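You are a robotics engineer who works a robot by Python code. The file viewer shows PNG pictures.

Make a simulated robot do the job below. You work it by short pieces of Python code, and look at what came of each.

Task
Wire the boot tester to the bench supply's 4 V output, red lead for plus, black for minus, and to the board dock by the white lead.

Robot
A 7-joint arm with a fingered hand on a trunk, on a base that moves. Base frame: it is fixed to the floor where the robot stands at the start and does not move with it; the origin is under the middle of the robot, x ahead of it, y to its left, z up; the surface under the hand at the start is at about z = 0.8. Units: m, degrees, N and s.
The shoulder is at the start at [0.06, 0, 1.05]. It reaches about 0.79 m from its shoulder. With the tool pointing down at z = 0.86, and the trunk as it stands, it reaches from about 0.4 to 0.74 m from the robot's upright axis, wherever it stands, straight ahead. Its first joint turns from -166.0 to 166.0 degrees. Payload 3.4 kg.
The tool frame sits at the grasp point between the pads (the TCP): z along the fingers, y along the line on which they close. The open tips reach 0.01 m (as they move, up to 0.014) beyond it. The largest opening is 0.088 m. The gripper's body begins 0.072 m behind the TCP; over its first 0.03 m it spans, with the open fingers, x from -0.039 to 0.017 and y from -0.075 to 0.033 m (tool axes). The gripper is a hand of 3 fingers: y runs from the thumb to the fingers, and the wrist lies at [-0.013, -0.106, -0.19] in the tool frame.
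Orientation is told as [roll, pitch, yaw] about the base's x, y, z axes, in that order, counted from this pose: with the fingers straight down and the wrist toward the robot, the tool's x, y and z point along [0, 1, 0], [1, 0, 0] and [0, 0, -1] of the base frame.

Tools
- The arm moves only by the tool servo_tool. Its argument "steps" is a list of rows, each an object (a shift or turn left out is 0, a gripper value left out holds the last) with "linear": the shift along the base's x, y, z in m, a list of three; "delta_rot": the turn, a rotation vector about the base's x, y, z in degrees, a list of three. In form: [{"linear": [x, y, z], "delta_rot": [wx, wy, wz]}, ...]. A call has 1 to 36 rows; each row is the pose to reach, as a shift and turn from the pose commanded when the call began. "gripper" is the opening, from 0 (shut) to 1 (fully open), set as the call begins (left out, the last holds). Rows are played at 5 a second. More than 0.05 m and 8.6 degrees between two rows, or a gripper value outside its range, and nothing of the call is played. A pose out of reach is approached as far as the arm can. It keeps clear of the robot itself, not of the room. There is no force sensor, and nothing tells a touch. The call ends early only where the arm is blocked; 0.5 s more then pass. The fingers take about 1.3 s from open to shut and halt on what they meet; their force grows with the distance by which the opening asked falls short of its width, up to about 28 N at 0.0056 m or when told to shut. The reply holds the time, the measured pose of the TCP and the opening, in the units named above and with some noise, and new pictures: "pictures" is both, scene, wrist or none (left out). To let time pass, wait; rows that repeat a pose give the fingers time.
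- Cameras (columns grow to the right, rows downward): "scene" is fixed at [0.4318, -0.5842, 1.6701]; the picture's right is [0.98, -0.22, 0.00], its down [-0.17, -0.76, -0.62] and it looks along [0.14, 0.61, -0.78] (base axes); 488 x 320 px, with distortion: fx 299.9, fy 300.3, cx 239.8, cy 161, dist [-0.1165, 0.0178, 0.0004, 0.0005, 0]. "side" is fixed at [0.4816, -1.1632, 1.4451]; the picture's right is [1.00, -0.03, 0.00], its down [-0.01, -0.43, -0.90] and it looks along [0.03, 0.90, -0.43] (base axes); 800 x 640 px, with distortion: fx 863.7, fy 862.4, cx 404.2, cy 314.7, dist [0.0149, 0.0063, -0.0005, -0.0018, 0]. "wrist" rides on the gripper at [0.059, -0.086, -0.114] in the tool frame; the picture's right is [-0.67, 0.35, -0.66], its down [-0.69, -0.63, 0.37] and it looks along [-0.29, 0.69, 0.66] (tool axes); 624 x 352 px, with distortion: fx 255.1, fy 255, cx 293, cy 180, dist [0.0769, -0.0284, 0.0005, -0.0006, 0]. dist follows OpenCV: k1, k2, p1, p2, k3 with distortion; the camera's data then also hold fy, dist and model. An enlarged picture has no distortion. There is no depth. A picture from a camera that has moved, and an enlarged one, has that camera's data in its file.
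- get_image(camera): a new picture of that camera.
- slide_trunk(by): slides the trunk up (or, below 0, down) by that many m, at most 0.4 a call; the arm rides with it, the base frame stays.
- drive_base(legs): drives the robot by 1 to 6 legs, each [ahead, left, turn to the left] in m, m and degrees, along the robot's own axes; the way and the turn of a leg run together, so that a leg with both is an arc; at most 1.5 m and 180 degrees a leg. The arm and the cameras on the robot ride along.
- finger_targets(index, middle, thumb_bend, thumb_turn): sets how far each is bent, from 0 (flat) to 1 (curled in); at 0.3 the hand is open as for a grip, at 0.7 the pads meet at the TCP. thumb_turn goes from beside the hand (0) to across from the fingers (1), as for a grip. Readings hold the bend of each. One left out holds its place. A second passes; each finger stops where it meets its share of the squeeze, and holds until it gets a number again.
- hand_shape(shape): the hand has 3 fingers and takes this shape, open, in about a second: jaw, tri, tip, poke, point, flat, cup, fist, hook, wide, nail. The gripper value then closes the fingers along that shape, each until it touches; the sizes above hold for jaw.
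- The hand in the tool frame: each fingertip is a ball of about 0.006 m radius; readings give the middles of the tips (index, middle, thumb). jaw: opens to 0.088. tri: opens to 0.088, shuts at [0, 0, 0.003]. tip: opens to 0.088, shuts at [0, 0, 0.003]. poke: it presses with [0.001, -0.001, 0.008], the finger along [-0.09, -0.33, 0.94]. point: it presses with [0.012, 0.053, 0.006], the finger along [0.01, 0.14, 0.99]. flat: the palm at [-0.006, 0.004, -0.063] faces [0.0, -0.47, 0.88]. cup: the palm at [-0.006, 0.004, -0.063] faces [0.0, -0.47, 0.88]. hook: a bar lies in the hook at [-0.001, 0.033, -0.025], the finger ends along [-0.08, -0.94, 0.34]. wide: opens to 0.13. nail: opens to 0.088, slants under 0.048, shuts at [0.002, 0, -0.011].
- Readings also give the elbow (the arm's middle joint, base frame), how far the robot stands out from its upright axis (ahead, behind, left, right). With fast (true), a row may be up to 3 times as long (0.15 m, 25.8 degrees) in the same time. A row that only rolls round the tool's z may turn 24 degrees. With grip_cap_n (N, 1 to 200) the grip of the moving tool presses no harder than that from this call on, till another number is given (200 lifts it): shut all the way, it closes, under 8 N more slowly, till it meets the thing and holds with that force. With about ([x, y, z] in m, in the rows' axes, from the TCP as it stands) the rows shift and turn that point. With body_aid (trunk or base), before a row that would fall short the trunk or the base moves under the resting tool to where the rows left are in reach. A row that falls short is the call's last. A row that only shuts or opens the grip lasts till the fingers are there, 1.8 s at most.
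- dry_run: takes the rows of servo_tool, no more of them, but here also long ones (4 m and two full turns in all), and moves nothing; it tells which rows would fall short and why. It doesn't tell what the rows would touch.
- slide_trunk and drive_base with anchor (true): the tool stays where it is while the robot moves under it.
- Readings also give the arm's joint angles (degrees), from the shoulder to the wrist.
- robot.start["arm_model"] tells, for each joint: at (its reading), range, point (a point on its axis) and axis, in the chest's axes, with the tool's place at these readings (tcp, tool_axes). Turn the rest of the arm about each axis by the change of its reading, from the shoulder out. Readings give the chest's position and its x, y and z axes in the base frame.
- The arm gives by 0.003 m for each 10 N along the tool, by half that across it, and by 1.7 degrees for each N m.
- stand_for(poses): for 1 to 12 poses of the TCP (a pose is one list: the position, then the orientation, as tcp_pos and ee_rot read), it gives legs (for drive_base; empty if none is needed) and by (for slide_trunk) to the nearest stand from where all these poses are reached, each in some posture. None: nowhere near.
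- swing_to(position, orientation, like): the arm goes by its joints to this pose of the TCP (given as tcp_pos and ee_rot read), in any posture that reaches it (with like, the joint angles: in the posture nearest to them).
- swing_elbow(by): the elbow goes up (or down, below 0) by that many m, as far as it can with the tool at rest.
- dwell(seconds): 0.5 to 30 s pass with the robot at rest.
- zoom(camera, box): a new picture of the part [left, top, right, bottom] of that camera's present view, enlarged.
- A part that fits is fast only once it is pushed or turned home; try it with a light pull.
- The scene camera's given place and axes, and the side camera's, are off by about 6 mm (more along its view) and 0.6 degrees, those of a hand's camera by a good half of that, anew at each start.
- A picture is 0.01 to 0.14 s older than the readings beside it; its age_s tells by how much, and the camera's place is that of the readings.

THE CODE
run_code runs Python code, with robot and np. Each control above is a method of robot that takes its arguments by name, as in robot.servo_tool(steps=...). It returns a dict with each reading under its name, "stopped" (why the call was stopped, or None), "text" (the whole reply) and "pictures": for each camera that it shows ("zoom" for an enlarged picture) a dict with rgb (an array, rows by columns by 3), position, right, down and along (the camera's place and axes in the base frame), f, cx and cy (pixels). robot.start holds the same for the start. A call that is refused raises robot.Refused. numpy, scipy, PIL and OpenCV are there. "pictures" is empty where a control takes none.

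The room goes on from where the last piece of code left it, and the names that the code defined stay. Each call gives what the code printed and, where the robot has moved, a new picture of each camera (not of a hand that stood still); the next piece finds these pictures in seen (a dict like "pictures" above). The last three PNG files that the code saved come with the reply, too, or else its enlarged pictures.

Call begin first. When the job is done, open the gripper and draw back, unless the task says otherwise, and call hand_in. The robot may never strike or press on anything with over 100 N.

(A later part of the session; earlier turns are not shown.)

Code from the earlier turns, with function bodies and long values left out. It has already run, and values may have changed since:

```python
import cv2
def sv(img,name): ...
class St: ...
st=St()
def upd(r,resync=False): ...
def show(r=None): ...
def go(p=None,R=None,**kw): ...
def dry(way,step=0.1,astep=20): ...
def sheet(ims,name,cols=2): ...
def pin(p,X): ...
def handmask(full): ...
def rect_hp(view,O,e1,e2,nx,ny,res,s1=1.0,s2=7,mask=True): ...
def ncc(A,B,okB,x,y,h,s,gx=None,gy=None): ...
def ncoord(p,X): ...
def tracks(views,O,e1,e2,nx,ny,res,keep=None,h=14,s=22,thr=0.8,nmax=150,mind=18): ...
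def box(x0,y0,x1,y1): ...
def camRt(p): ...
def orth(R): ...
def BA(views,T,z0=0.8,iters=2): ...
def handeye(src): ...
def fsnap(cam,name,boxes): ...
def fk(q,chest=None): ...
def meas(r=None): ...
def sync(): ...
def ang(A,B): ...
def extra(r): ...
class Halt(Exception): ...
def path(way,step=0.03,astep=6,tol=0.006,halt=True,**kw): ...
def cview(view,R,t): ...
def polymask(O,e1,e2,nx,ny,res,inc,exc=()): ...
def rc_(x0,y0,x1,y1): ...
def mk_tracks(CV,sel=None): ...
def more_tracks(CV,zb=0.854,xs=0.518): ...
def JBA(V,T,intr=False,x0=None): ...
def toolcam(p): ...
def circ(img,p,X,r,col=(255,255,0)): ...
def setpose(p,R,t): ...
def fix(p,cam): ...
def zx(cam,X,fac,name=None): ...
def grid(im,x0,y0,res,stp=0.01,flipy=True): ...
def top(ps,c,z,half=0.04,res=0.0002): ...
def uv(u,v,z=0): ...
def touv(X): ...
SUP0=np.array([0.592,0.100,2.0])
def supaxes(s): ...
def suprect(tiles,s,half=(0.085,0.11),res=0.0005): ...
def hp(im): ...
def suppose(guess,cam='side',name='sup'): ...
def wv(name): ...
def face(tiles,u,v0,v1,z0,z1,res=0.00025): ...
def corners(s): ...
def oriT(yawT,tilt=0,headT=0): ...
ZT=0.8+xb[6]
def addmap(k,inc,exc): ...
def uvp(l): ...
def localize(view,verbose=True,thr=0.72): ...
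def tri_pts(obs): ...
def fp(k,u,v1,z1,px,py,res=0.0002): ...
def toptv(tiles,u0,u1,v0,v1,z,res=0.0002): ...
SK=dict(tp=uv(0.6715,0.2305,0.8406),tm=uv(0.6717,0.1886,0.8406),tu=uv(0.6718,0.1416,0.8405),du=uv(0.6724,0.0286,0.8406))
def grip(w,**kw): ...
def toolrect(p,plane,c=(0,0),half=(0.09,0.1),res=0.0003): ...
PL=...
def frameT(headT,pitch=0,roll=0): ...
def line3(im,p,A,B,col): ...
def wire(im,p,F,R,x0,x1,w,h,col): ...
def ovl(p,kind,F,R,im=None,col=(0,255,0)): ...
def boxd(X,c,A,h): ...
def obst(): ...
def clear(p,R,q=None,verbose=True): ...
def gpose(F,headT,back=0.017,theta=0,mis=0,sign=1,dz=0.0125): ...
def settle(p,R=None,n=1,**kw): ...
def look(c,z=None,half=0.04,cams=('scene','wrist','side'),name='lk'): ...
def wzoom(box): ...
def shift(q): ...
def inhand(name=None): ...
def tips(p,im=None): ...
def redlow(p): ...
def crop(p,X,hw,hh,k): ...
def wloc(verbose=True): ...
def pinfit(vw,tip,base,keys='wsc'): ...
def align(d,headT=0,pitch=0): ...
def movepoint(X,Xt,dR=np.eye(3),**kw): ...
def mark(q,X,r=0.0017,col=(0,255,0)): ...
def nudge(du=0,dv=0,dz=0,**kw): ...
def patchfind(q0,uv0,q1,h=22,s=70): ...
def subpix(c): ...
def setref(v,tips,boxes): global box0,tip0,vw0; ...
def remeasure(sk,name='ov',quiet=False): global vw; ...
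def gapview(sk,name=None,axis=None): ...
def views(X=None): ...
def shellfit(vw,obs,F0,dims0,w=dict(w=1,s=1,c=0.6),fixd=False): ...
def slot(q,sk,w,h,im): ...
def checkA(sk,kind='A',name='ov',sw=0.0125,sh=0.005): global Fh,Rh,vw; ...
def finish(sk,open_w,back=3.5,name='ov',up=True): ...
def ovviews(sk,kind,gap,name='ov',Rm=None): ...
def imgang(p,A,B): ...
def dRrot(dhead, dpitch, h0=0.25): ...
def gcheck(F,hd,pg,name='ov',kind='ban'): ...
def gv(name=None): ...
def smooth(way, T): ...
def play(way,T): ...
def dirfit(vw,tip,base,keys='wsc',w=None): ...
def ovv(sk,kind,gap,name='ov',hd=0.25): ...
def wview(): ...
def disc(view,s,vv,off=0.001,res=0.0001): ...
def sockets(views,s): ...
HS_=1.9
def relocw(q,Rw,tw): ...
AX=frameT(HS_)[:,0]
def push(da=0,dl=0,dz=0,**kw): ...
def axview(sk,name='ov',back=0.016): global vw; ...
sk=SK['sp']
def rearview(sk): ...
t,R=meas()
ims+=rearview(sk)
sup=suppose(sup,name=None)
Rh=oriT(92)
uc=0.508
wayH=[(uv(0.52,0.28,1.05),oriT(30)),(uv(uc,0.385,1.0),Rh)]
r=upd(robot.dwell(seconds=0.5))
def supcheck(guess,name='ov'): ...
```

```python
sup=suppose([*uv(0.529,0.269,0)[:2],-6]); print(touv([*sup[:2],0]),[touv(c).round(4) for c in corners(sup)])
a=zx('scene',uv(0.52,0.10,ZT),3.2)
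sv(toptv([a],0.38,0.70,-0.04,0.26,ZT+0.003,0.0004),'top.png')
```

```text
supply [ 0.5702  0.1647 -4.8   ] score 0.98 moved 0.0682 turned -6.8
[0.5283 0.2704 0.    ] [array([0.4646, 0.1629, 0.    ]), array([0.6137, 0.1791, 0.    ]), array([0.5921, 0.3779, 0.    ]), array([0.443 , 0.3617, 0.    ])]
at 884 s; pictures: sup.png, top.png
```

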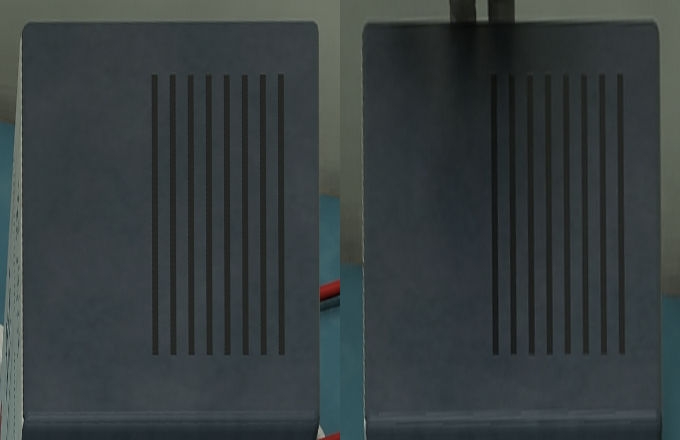

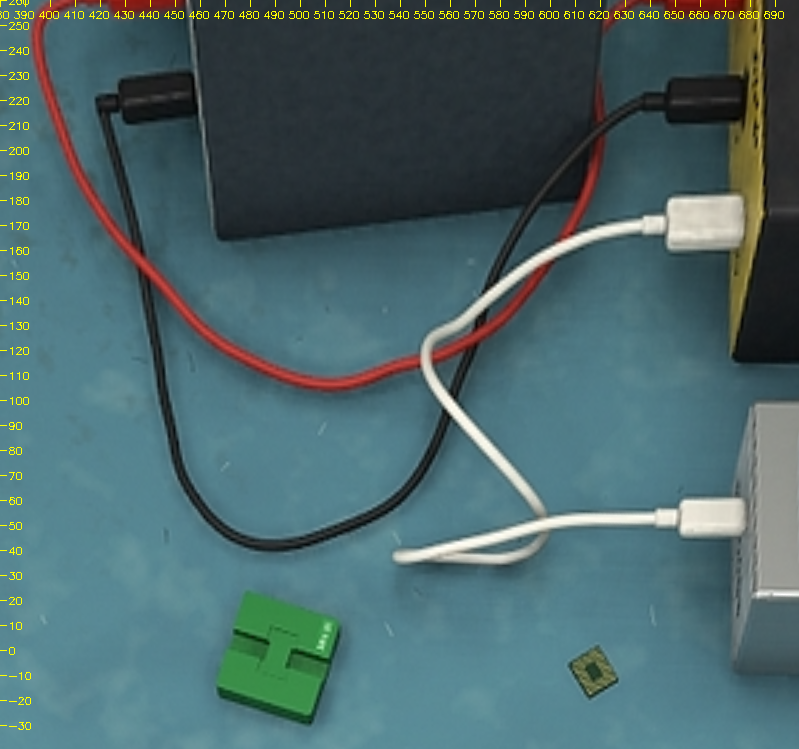

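```python
go(uv(uc,0.352,0.904),step=0.006,tol=0.016); go(uv(uc,0.355,1.0))
Rc=oriT(0); p0=uv(0.437,0.075,ZT+0.0118); p1=uv(0.362,0.088,ZT+0.0118)
way=[(uv(0.49,0.22,1.04),oriT(45)),(p0+[0,0,0.19],oriT(0,-5,0)),(p0+[0,0,0.04],Rc)]
clear(p0,Rc); d_=dry(way+[(p0,Rc),(p1,Rc)],step=0.05,astep=10)
```

```text
clear {'sup': (0.071, 'h2')}
would fall short: row 15, 16 (row 15: joint 4 at its end (1 is at the shoulder); short by 0.028 m and 0.0 degrees; the last pose is in reach with the trunk moved by -0.25 m; with body_aid the robot looks for a place from which the rows are in reach)
fingertips at the last pose, as now bent (base frame): [[0.398, 0.019, 0.807], [0.412, 0.0, 0.808], [0.421, 0.05, 0.846]]
at 887 s; pictures: scene, wrist, side
```

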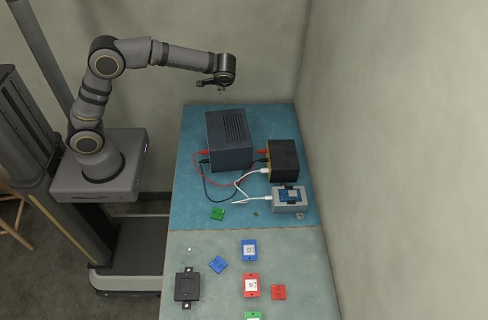

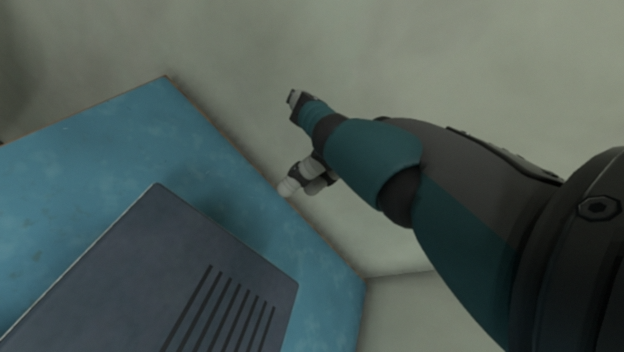

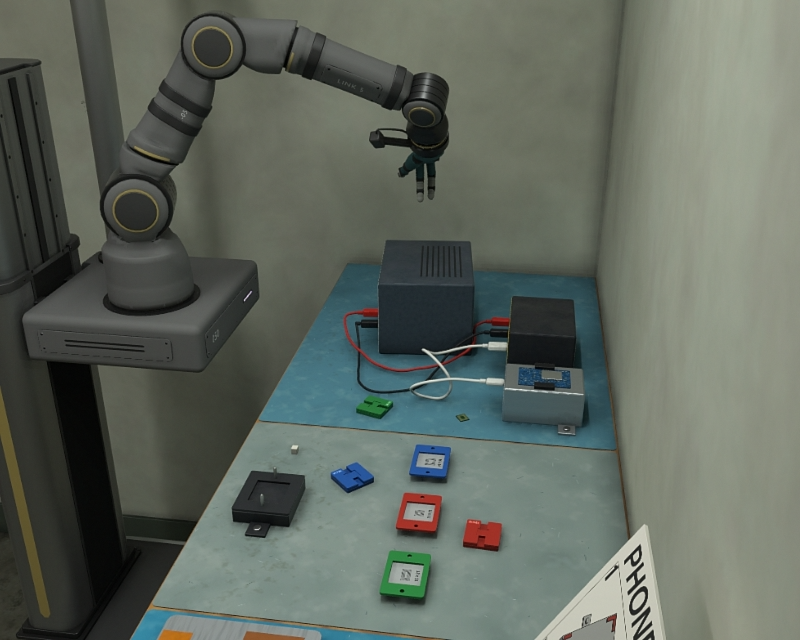

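```python
Rc=oriT(90); p0=uv(0.480,0.036,ZT+0.0122); p1=uv(0.410,0.042,ZT+0.0122)
way=[(uv(0.49,0.15,1.02),Rc),(p0+[0,0,0.15],Rc),(p0+[0,0,0.03],Rc)]
clear(p0,Rc); d_=dry(way+[(p0,Rc),(p1,Rc)],step=0.05,astep=10)
if 'every row is in reach' in d_['text']:
    path(way,step=0.02); go(p0+[0,0,0.008],step=0.006); go(p0,step=0.003); print(touv(meas()[0]),st.last['fingertips'])
    go(p1,step=0.004); r=upd(robot.dwell(seconds=1.0)); s1=zx('side',uv(0.50,0.10,ZT+0.03),3.2)['rgb']
    go(p1+uv(0.006,0,0.004),step=0.003); go(p1+uv(0.01,0,0.04),step=0.01); go(uv(0.42,0.05,1.0)); go(uv(0.50,0.30,1.02),Rh)
    s2=zx('side',uv(0.50,0.10,ZT+0.03),3.2)['rgb']; sheet([s1,s2],'ov',cols=2)
    a=zx('scene',uv(0.52,0.10,ZT),3.2); sv(toptv([a],0.36,0.70,-0.04,0.26,ZT+0.003,0.0004),'top.png')
```

```text
clear {}
every row is in reach
fingertips at the last pose, as now bent (base frame): [[0.409, -0.012, 0.807], [0.428, 0.002, 0.808], [0.379, 0.011, 0.846]]
[0.4802 0.0359 0.8109] [[0.0077, 0.0242, 0.0047], [-0.0088, 0.0419, 0.0031], [0.0406, 0.0408, -0.0351]]
at 906 s; pictures: scene, wrist, side, ov.png, top.png
```

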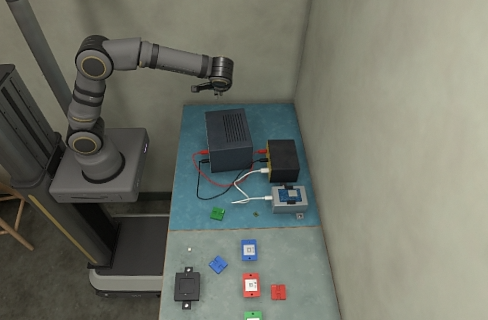

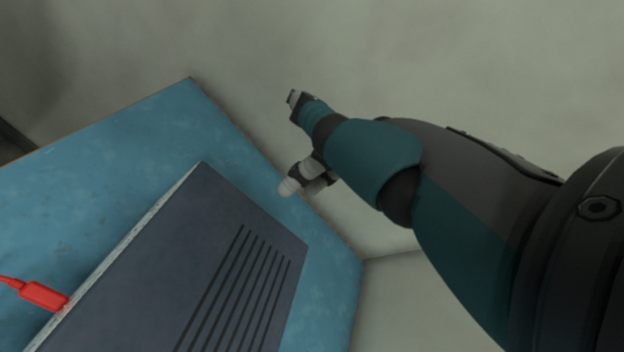

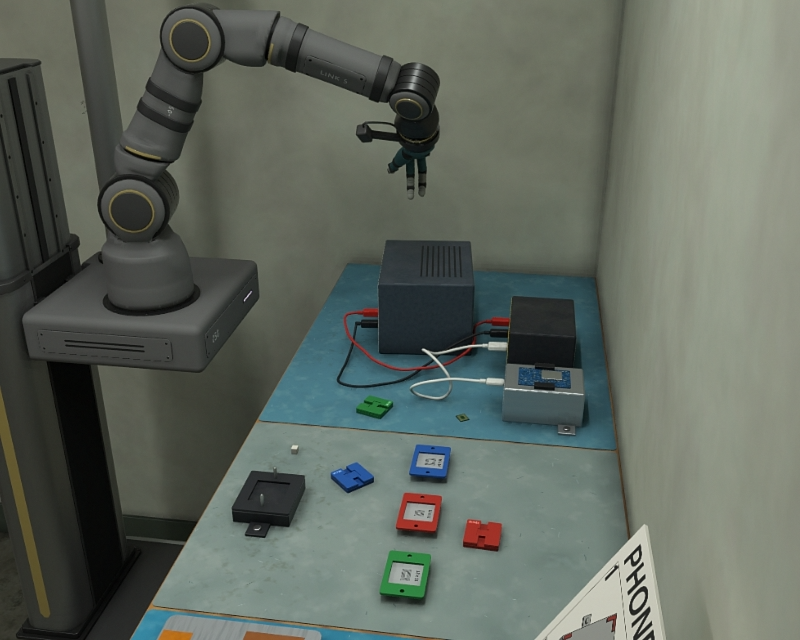

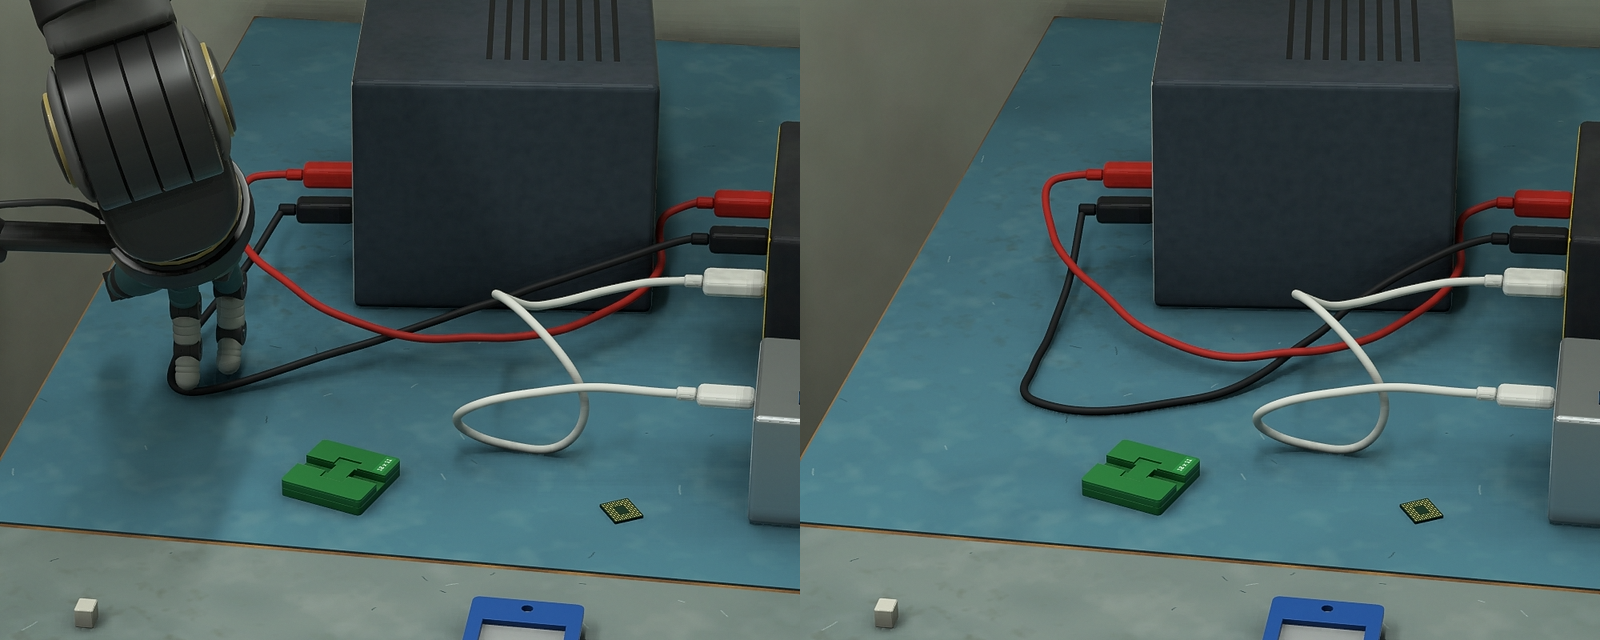

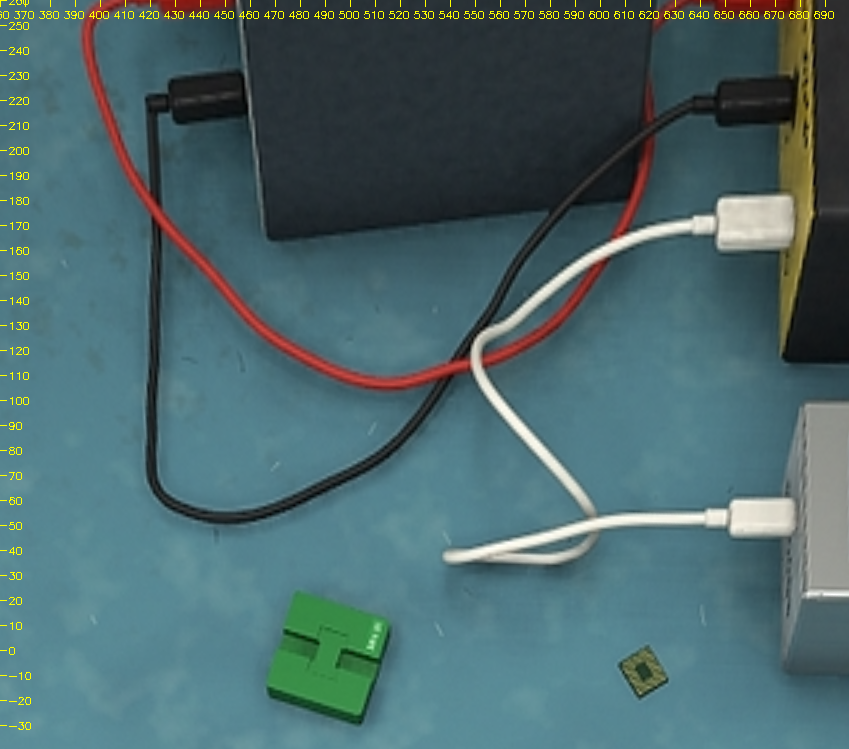

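```python
r=upd(robot.finger_targets(index=0.38,middle=0.38)); r=upd(robot.dwell(seconds=1.0)); print(r['fingertips'])
Rh=oriT(95.5); uc=0.5425
if abs(r['fingertips'][0][1]-r['fingertips'][1][1])<0.003:
    go(uv(uc,0.356,1.0),Rh); go(uv(uc,0.356,0.93),step=0.02); go(uv(uc,0.356,0.904),step=0.008)
    go(uv(uc,0.336,0.904),step=0.004,tol=0.012); print(touv(meas()[0]))
    go(uv(uc,0.304,0.904),step=0.003,tol=0.016); r=upd(robot.dwell(seconds=0.5)); print(touv(meas()[0]),r['fingertips'])
    sup=suppose([*uv(0.528,0.251,0)[:2],-6.5],name=None); print(touv([*sup[:2],0]),[touv(c).round(4) for c in corners(sup)])
    supcheck(sup)
```

```text
[[0.0049, 0.0409, 0.0031], [-0.0088, 0.0419, 0.0031], [0.0405, 0.0403, -0.0348]]
[0.5427 0.336  0.9039]
[0.5419 0.3136 0.9064] [[0.0044, 0.0483, 0.0022], [-0.0093, 0.0457, 0.0032], [0.0405, 0.0403, -0.0348]]
supply [ 0.5663  0.1466 -4.9   ] score 0.98 moved 0.0533 turned -6.9
[0.5279 0.252  0.    ] [array([0.4639, 0.1446, 0.    ]), array([0.6131, 0.1605, 0.    ]), array([0.5918, 0.3594, 0.    ]), array([0.4427, 0.3435, 0.    ])]
at 916 s; pictures: scene, wrist, side, ov.png
```

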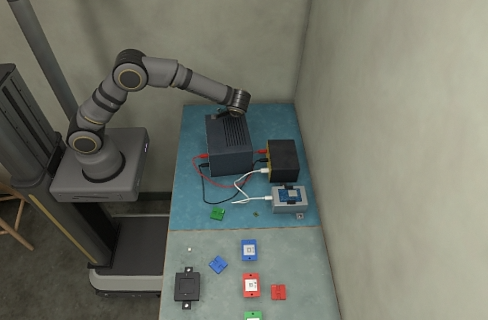

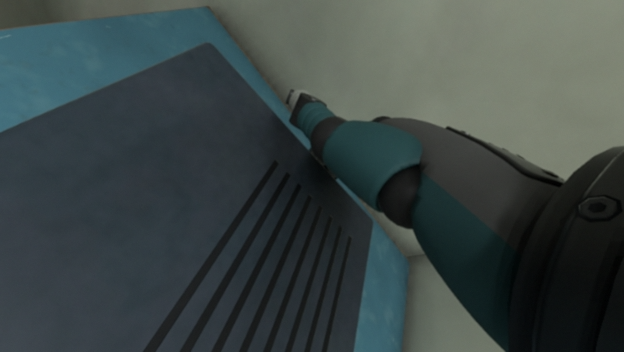

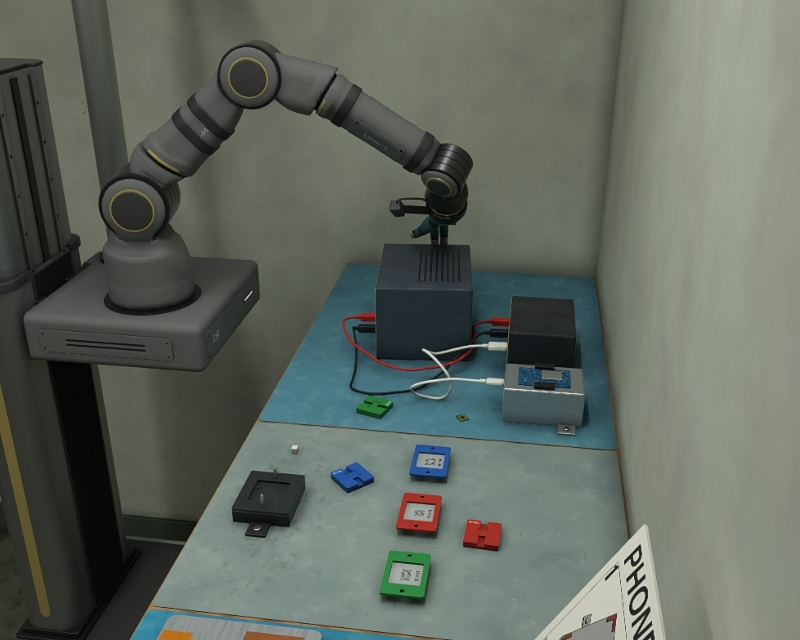

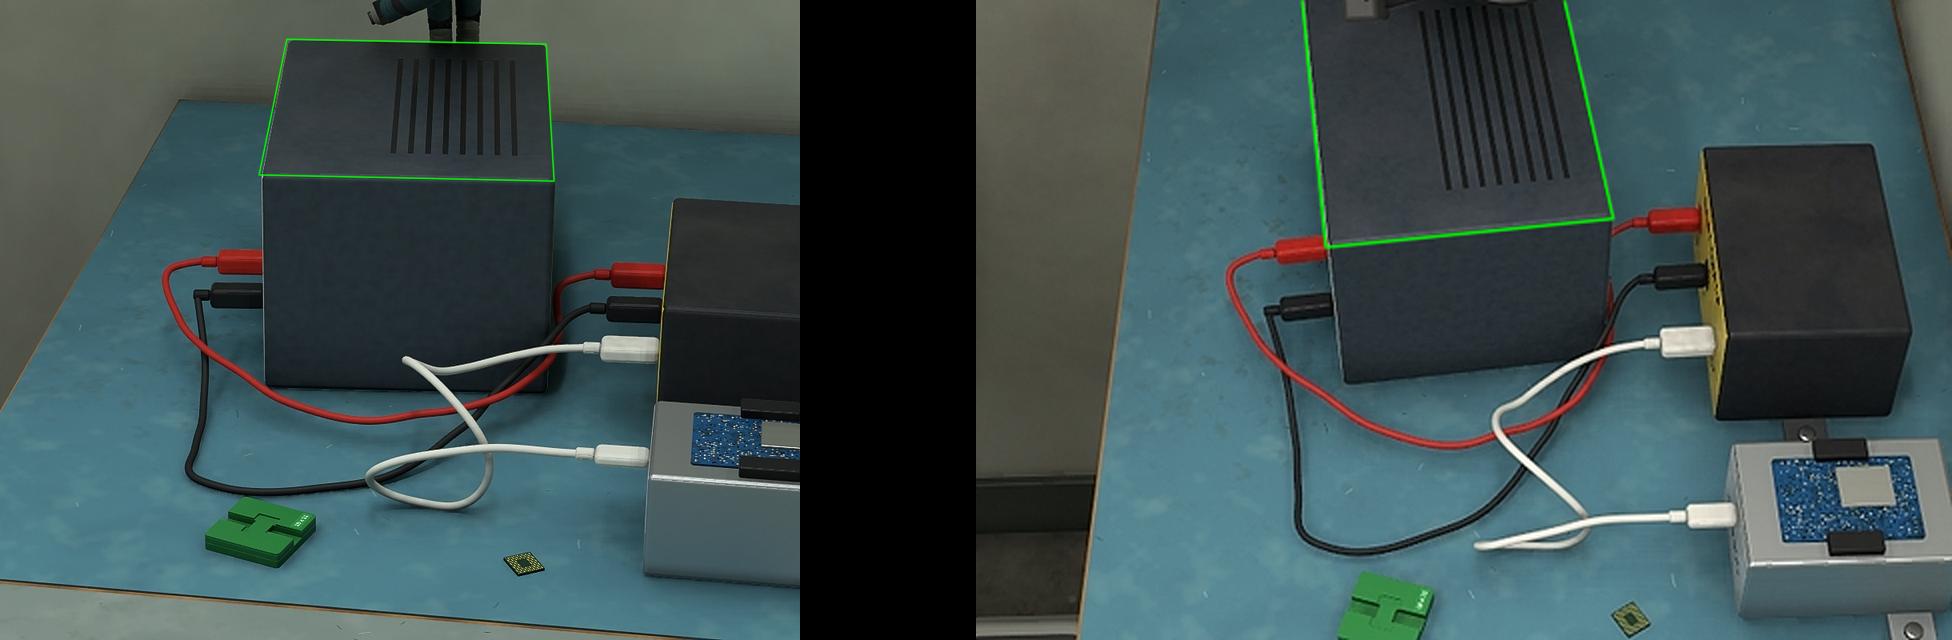

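```python
go(uv(uc,0.334,0.904),step=0.006,tol=0.016); go(uv(uc,0.337,1.0))
r=upd(robot.finger_targets(index=0.385,middle=0.385)); r=upd(robot.dwell(seconds=1.0)); print(r['fingertips'])
a=zx('scene',uv(0.52,0.10,ZT),3.2); im0=toptv([a],0.38,0.68,-0.04,0.22,ZT+0.003,0.0005)
Rc=oriT(90); p0=uv(0.478,0.020,ZT+0.0122); p1=uv(0.422,0.016,ZT+0.0122)
path([(uv(0.49,0.15,1.02),Rc),(p0+[0,0,0.15],Rc),(p0+[0,0,0.03],Rc)],step=0.02); print(st.last['fingertips'])
q=zx('wrist',p0+uv(0,0.04,-0.01),2); sheet([im0,tips(q)],'ov',cols=2)
```

```text
[[0.0048, 0.0403, 0.0032], [-0.0103, 0.0409, 0.0034], [0.0405, 0.0403, -0.0348]]
[[0.0048, 0.0403, 0.0032], [-0.0103, 0.0409, 0.0034], [0.0405, 0.0403, -0.0348]]
at 926 s; pictures: scene, wrist, side, ov.png
```

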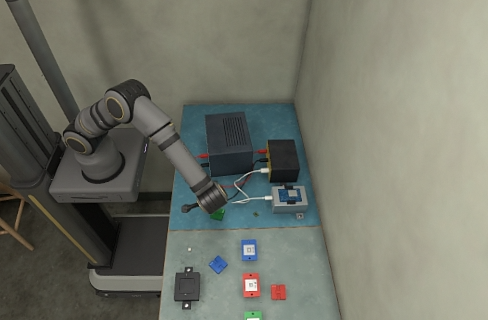

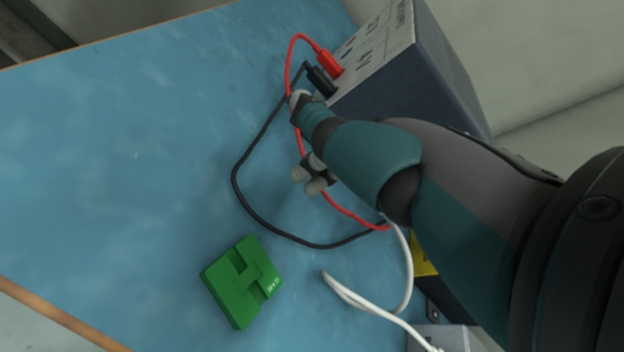

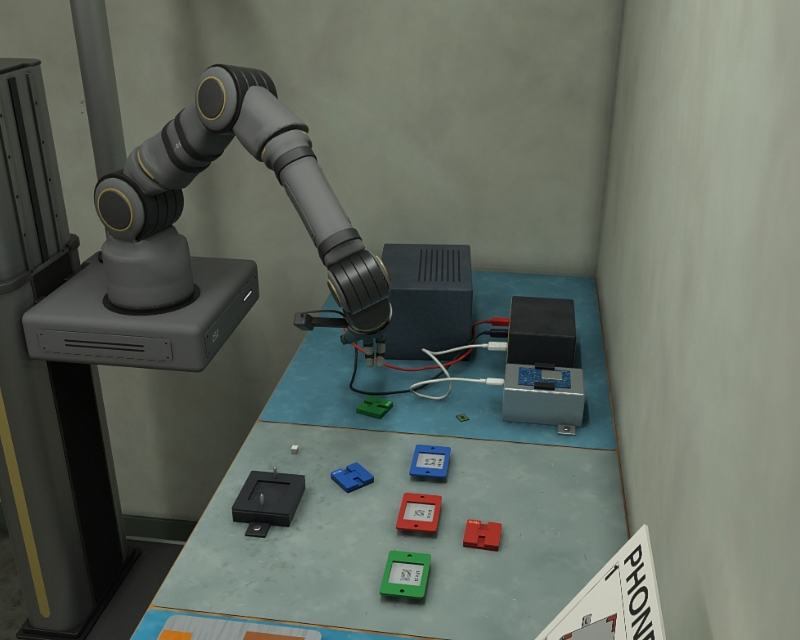

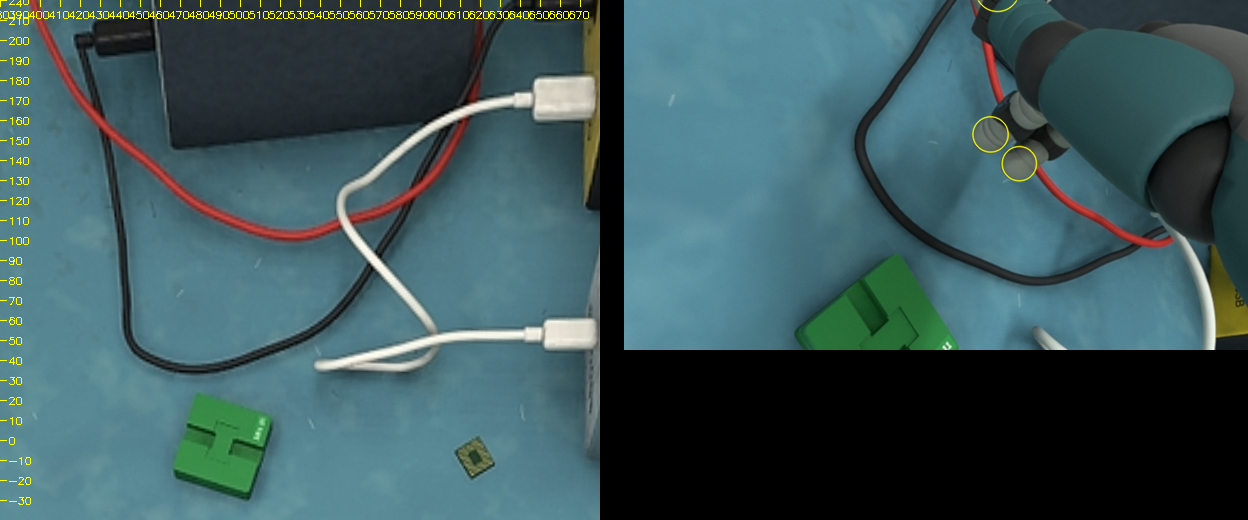

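```python
p0=uv(0.478,0.022,ZT+0.0122); p1=uv(0.425,0.025,ZT+0.0122)
go(p0+[0,0,0.008],step=0.006); go(p0,step=0.003); go(p1,step=0.004); r=upd(robot.dwell(seconds=2.0)); s1=zx('side',uv(0.50,0.10,ZT+0.03),3.2)['rgb']
go(p1+uv(0.003,0.002,0.004),step=0.002); go(p1+uv(0.004,0.002,0.04),step=0.01); go(uv(0.43,0.04,1.0)); uc=0.566; go(uv(uc,0.34,1.01),Rh)
s2=zx('side',uv(0.50,0.10,ZT+0.03),3.2)['rgb']; sheet([s1,s2],'ov',cols=2); print(st.last['fingertips'])
a=zx('scene',uv(0.52,0.10,ZT),3.2); sv(toptv([a],0.36,0.70,-0.04,0.26,ZT+0.003,0.0004),'top.png')
```

```text
[[0.0049, 0.0411, 0.0032], [-0.0103, 0.0409, 0.0034], [0.0405, 0.0403, -0.0348]]
at 941 s; pictures: scene, wrist, side, ov.png, top.png
```

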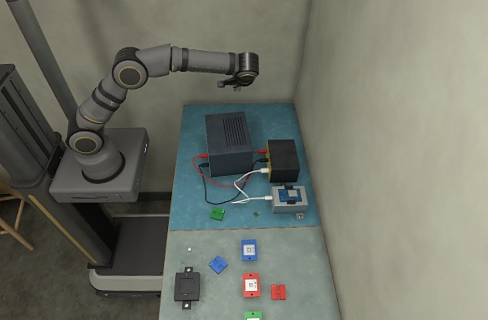

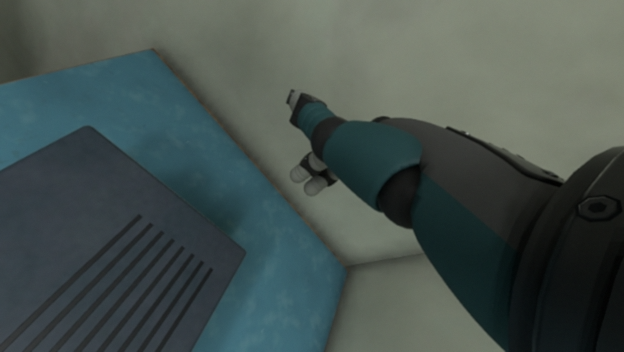

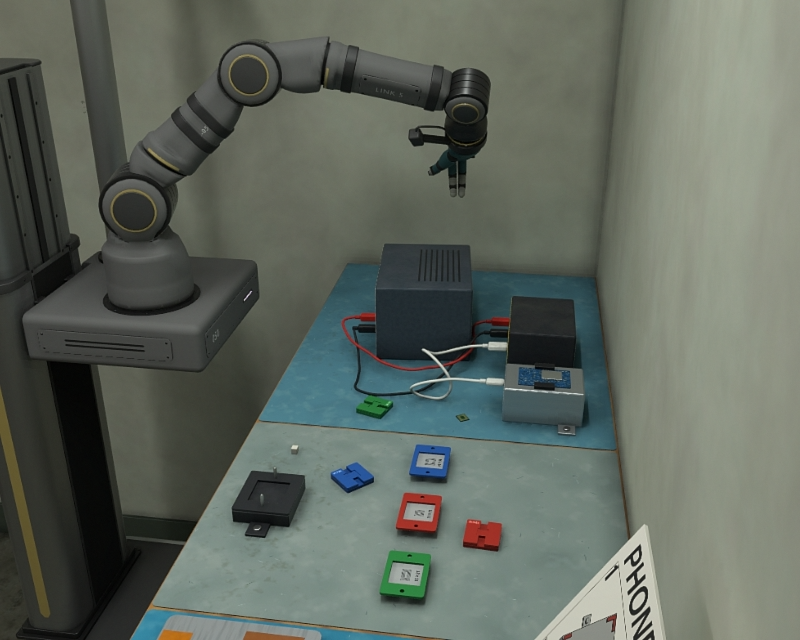

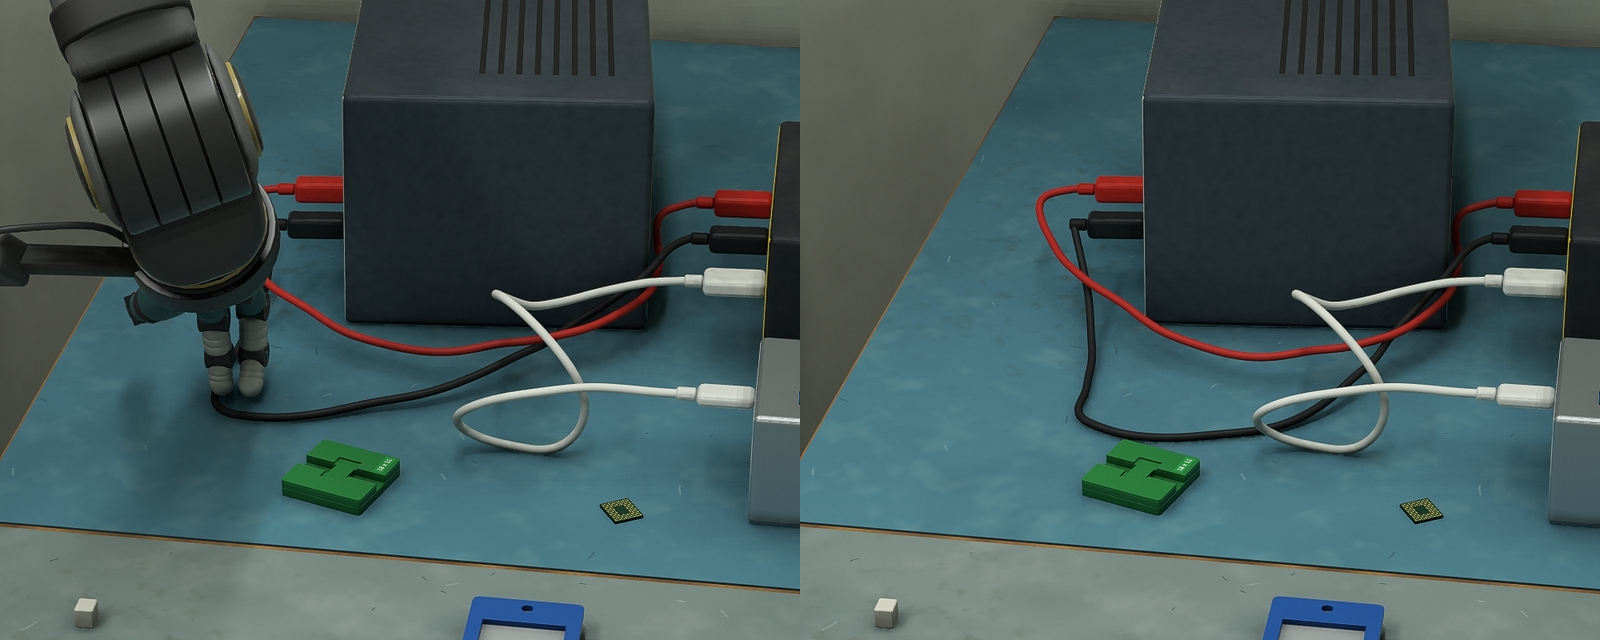

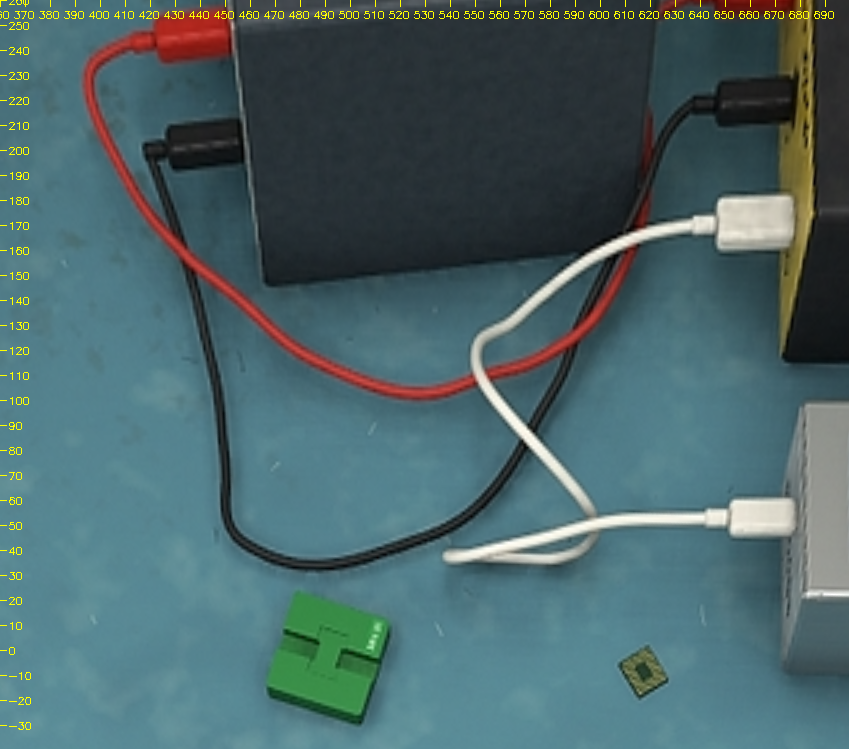

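```python
go(uv(uc,0.339,0.93),step=0.02); go(uv(uc,0.339,0.904),step=0.008)
go(uv(uc,0.320,0.904),step=0.004,tol=0.012); print(touv(meas()[0]))
go(uv(uc,0.293,0.904),step=0.002,tol=0.016); r=upd(robot.dwell(seconds=0.5)); print(touv(meas()[0]),r['fingertips'])
sup=suppose([*uv(0.527,0.239,0)[:2],-6.5],name=None); print(touv([*sup[:2],0]),[touv(c).round(4) for c in corners(sup)])
supcheck(sup)
```

```text
[0.5663 0.3209 0.9049]
[0.5668 0.306  0.9051] [[0.0073, 0.0437, 0.0028], [-0.0094, 0.0414, 0.003], [0.0405, 0.0403, -0.0348]]
supply [ 0.5635  0.1345 -7.3   ] score 0.96 moved 0.0448 turned -9.3
[0.5275 0.2395 0.    ] [array([0.4591, 0.1349, 0.    ]), array([0.6088, 0.1446, 0.    ]), array([0.5959, 0.3442, 0.    ]), array([0.4462, 0.3345, 0.    ])]
at 949 s; pictures: scene, wrist, side, ov.png
```

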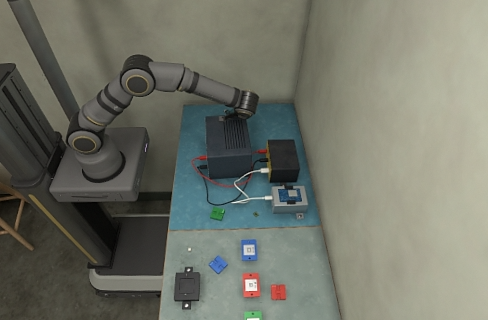

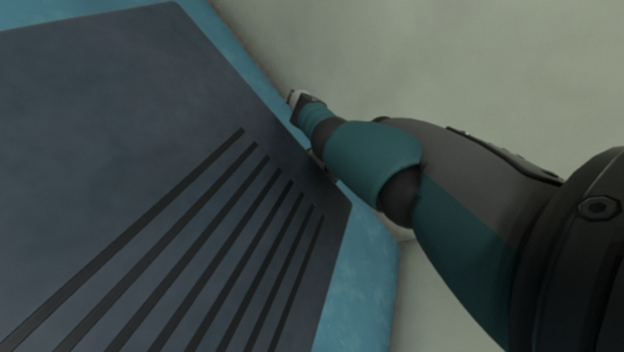

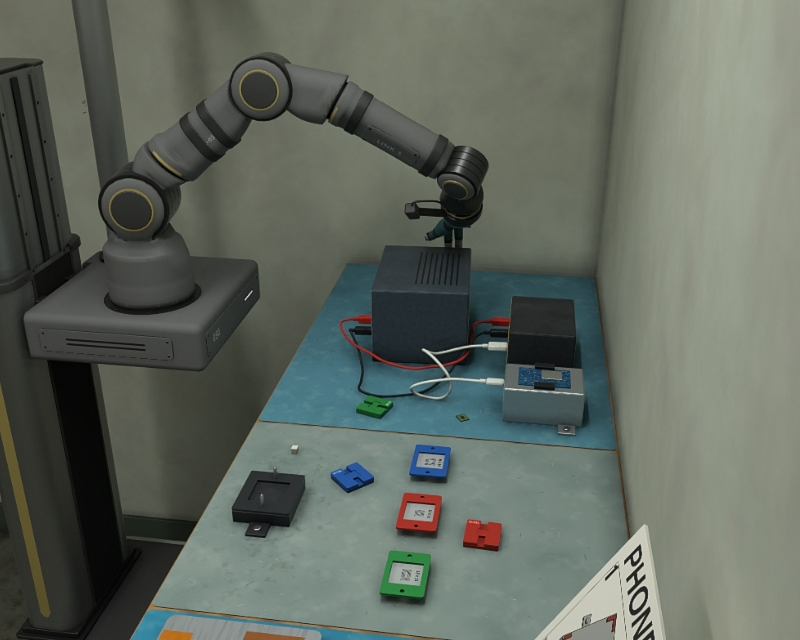

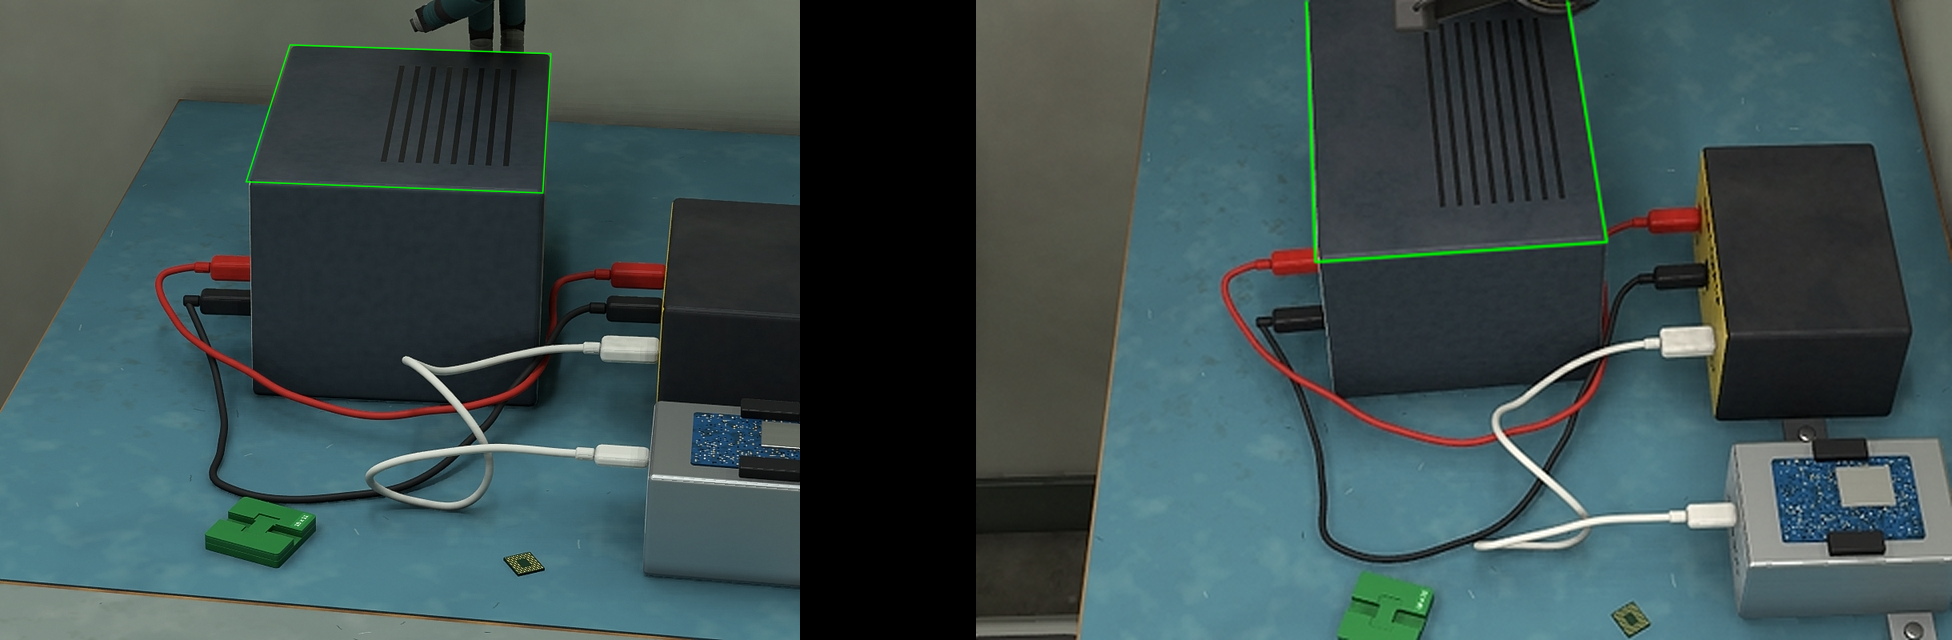

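```python
go(uv(uc,0.2895,0.904),step=0.0012,tol=0.018); r=upd(robot.dwell(seconds=0.5))
go(uv(uc,0.32,0.904),step=0.005,tol=0.016); go(uv(uc,0.323,1.0)); go(uv(0.50,0.40,1.12),oriT(40))
r=upd(robot.hand_shape(shape='jaw')); r=upd(robot.dwell(seconds=1.0))
sup=suppose(sup,name=None); print(touv([*sup[:2],0]),[touv(c).round(4) for c in corners(sup)])
s2=suppose(sup,cam='scene',name=None); print(touv([*s2[:2],0]),touv([*SUP0[:2],0]))
# compare with the very first pictures
P0=robot.start['pictures']; print(P0.keys())
now={c:robot.get_image(camera=c)['pictures'][c]['rgb'] for c in ('side','scene')}
ims=[]
for c in ('side','scene'):
    if c in P0:
        A=P0[c]['rgb']; B=now[c]; k=800/A.shape[1]
        ims+=[cv2.resize(x,None,fx=k,fy=k,interpolation=cv2.INTER_CUBIC) for x in (A,B)]
sheet(ims,'ov',cols=2)
```

```text
supply [ 0.562   0.1311 -7.7   ] score 0.98 moved 0.0432 turned -9.7
[0.5267 0.236  0.    ] [array([0.4576, 0.1318, 0.    ]), array([0.6073, 0.1405, 0.    ]), array([0.5958, 0.3401, 0.    ]), array([0.4461, 0.3315, 0.    ])]
supply [ 0.562   0.1306 -7.7   ] score 0.97 moved 0.0429 turned -9.7
[0.5267 0.2355 0.    ] [0.562  0.2111 0.    ]
dict_keys(['scene', 'wrist', 'side'])
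at 959 s; pictures: scene, wrist, side, ov.png
```

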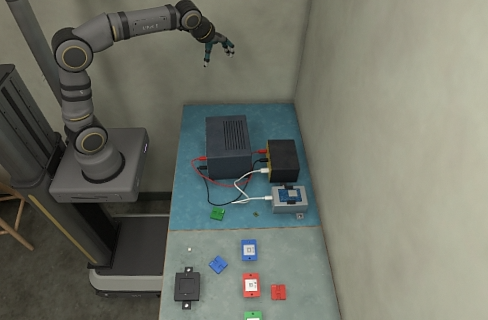

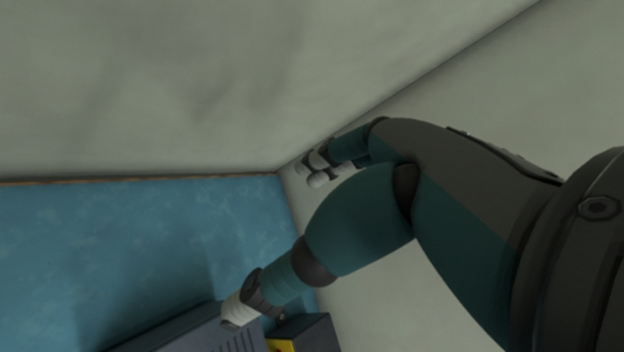

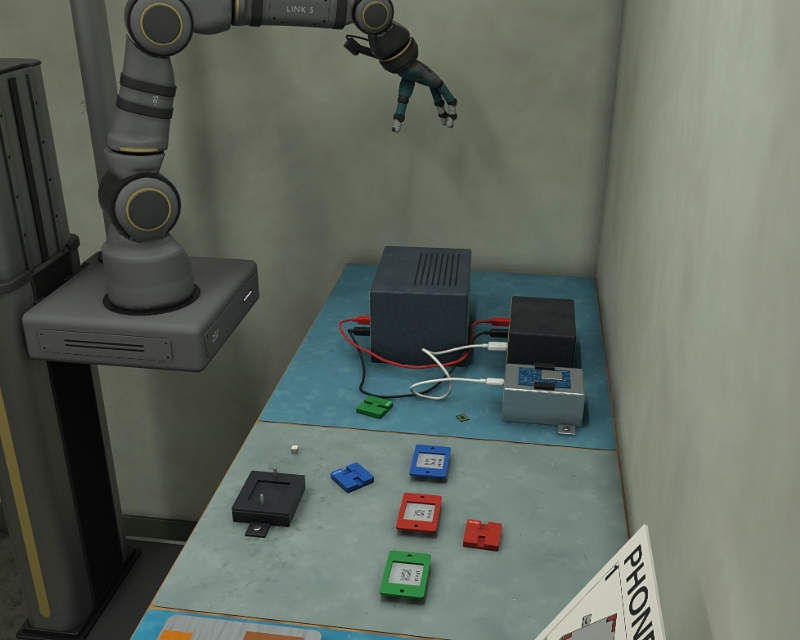

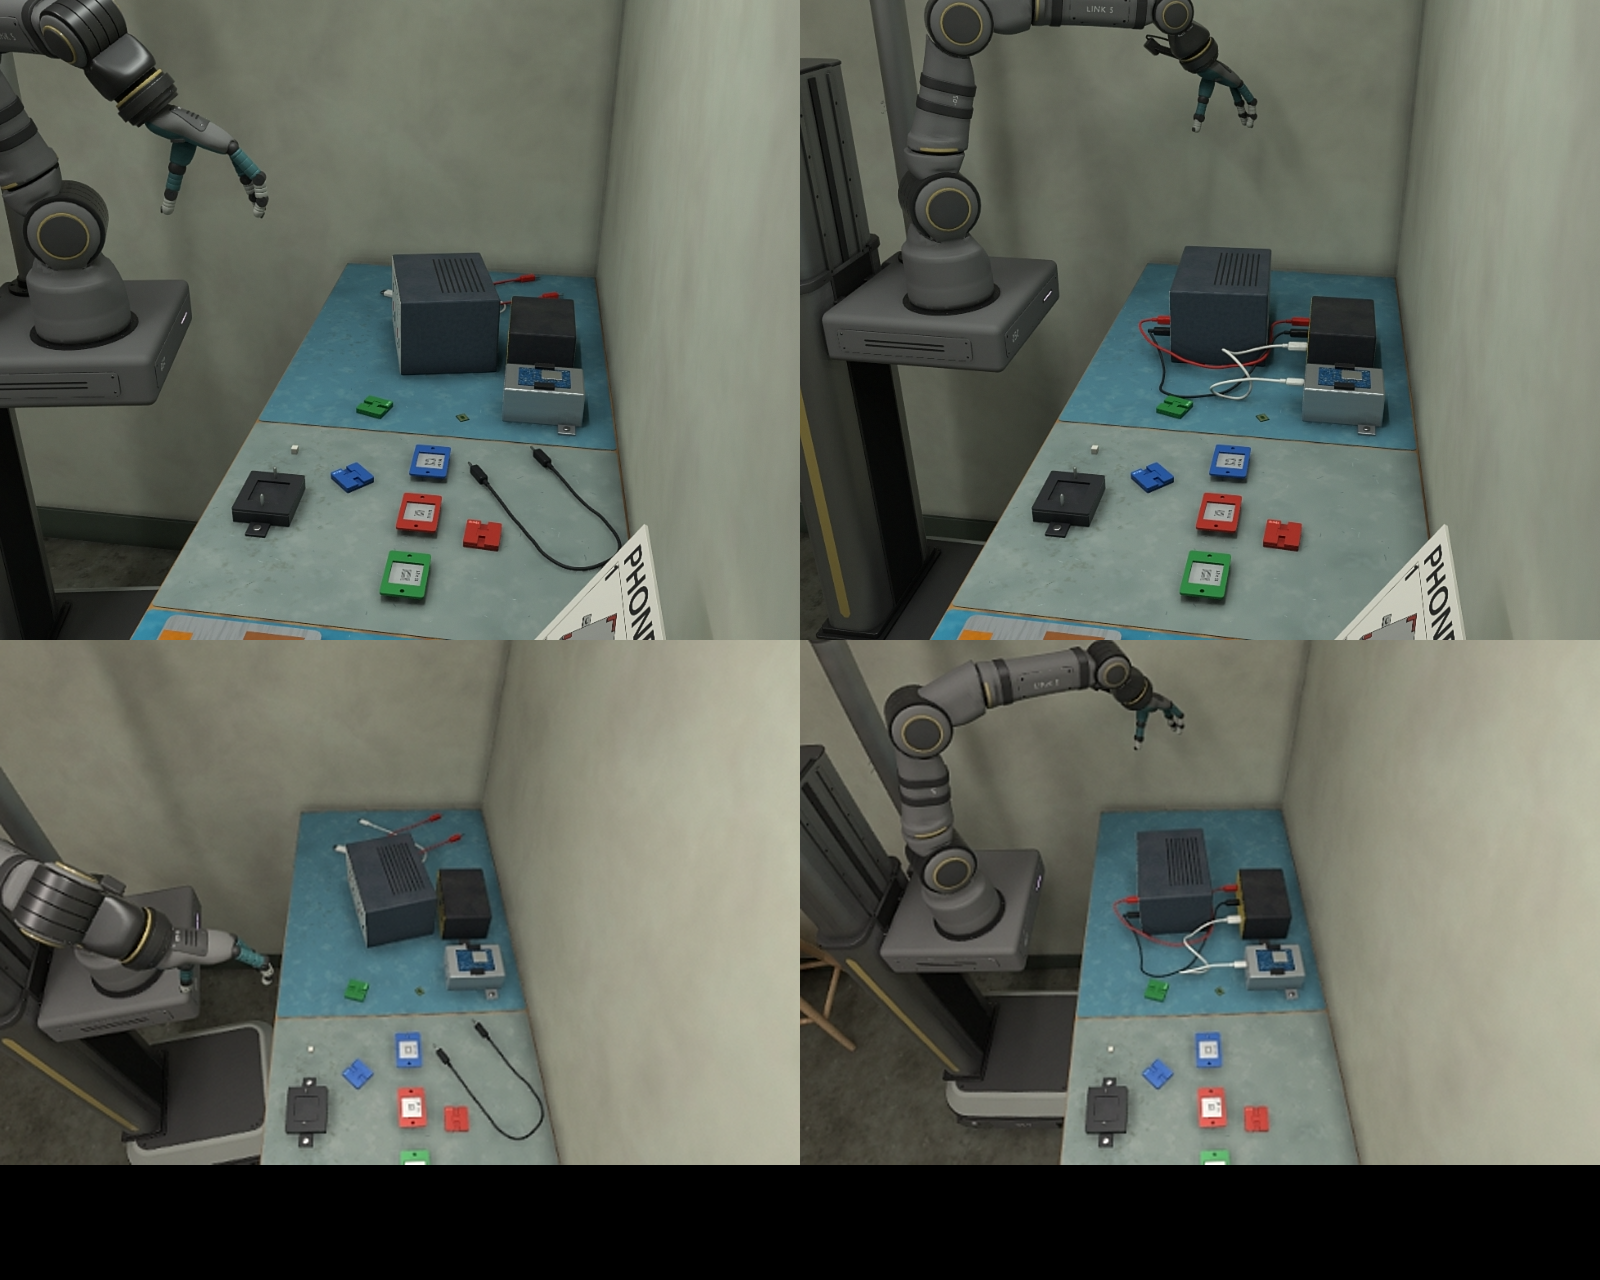

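```python
s_old=np.array([0.5744,0.1986,-9.2])
def carry(X,s0,s1):
    a0,b0=supaxes(s0); a1,b1=supaxes(s1); d=X-np.array([s0[0],s0[1],0]); return np.array([s1[0],s1[1],X[2]])+(d@a0)*a1+(d@b0)*b1
SKn={k:carry(SK[k],s_old,sup) for k in ('sp','sm')}; hn=HS_+sup[2]-s_old[2]; print(hn,{k:touv(v).round(4) for k,v in SKn.items()})
ims=[]
for k,kind,X,hd in [('tp','ban',SK['tp'],0.25),('tm','ban',SK['tm'],0.25),('tu','A',SK['tu'],0.25),('du','C',SK['du'],0.25),('sp','ban',SKn['sp'],hn),('sm','ban',SKn['sm'],hn)]:
    R=frameT(hd); C=X-0.018*R[:,0]; q=crop(zx('side',C,6),C,120,64,2.5); im=q['rgb'].copy(); m=PL[kind]
    wire(im,q,X,R,-m['L'],0,m['W'],m['H'],(0,255,0)); cv2.putText(im,k,(8,24),0,0.8,(255,255,0),2); ims+=[q['rgb'],im]
sheet(ims[:6],'a',cols=2); sheet(ims[6:],'b',cols=2)
```

```text
3.3999999999999986 {'sp': array([0.4546, 0.2016, 0.8406]), 'sm': array([0.4571, 0.1597, 0.8406])}
at 959 s; pictures: a.png, b.png
```

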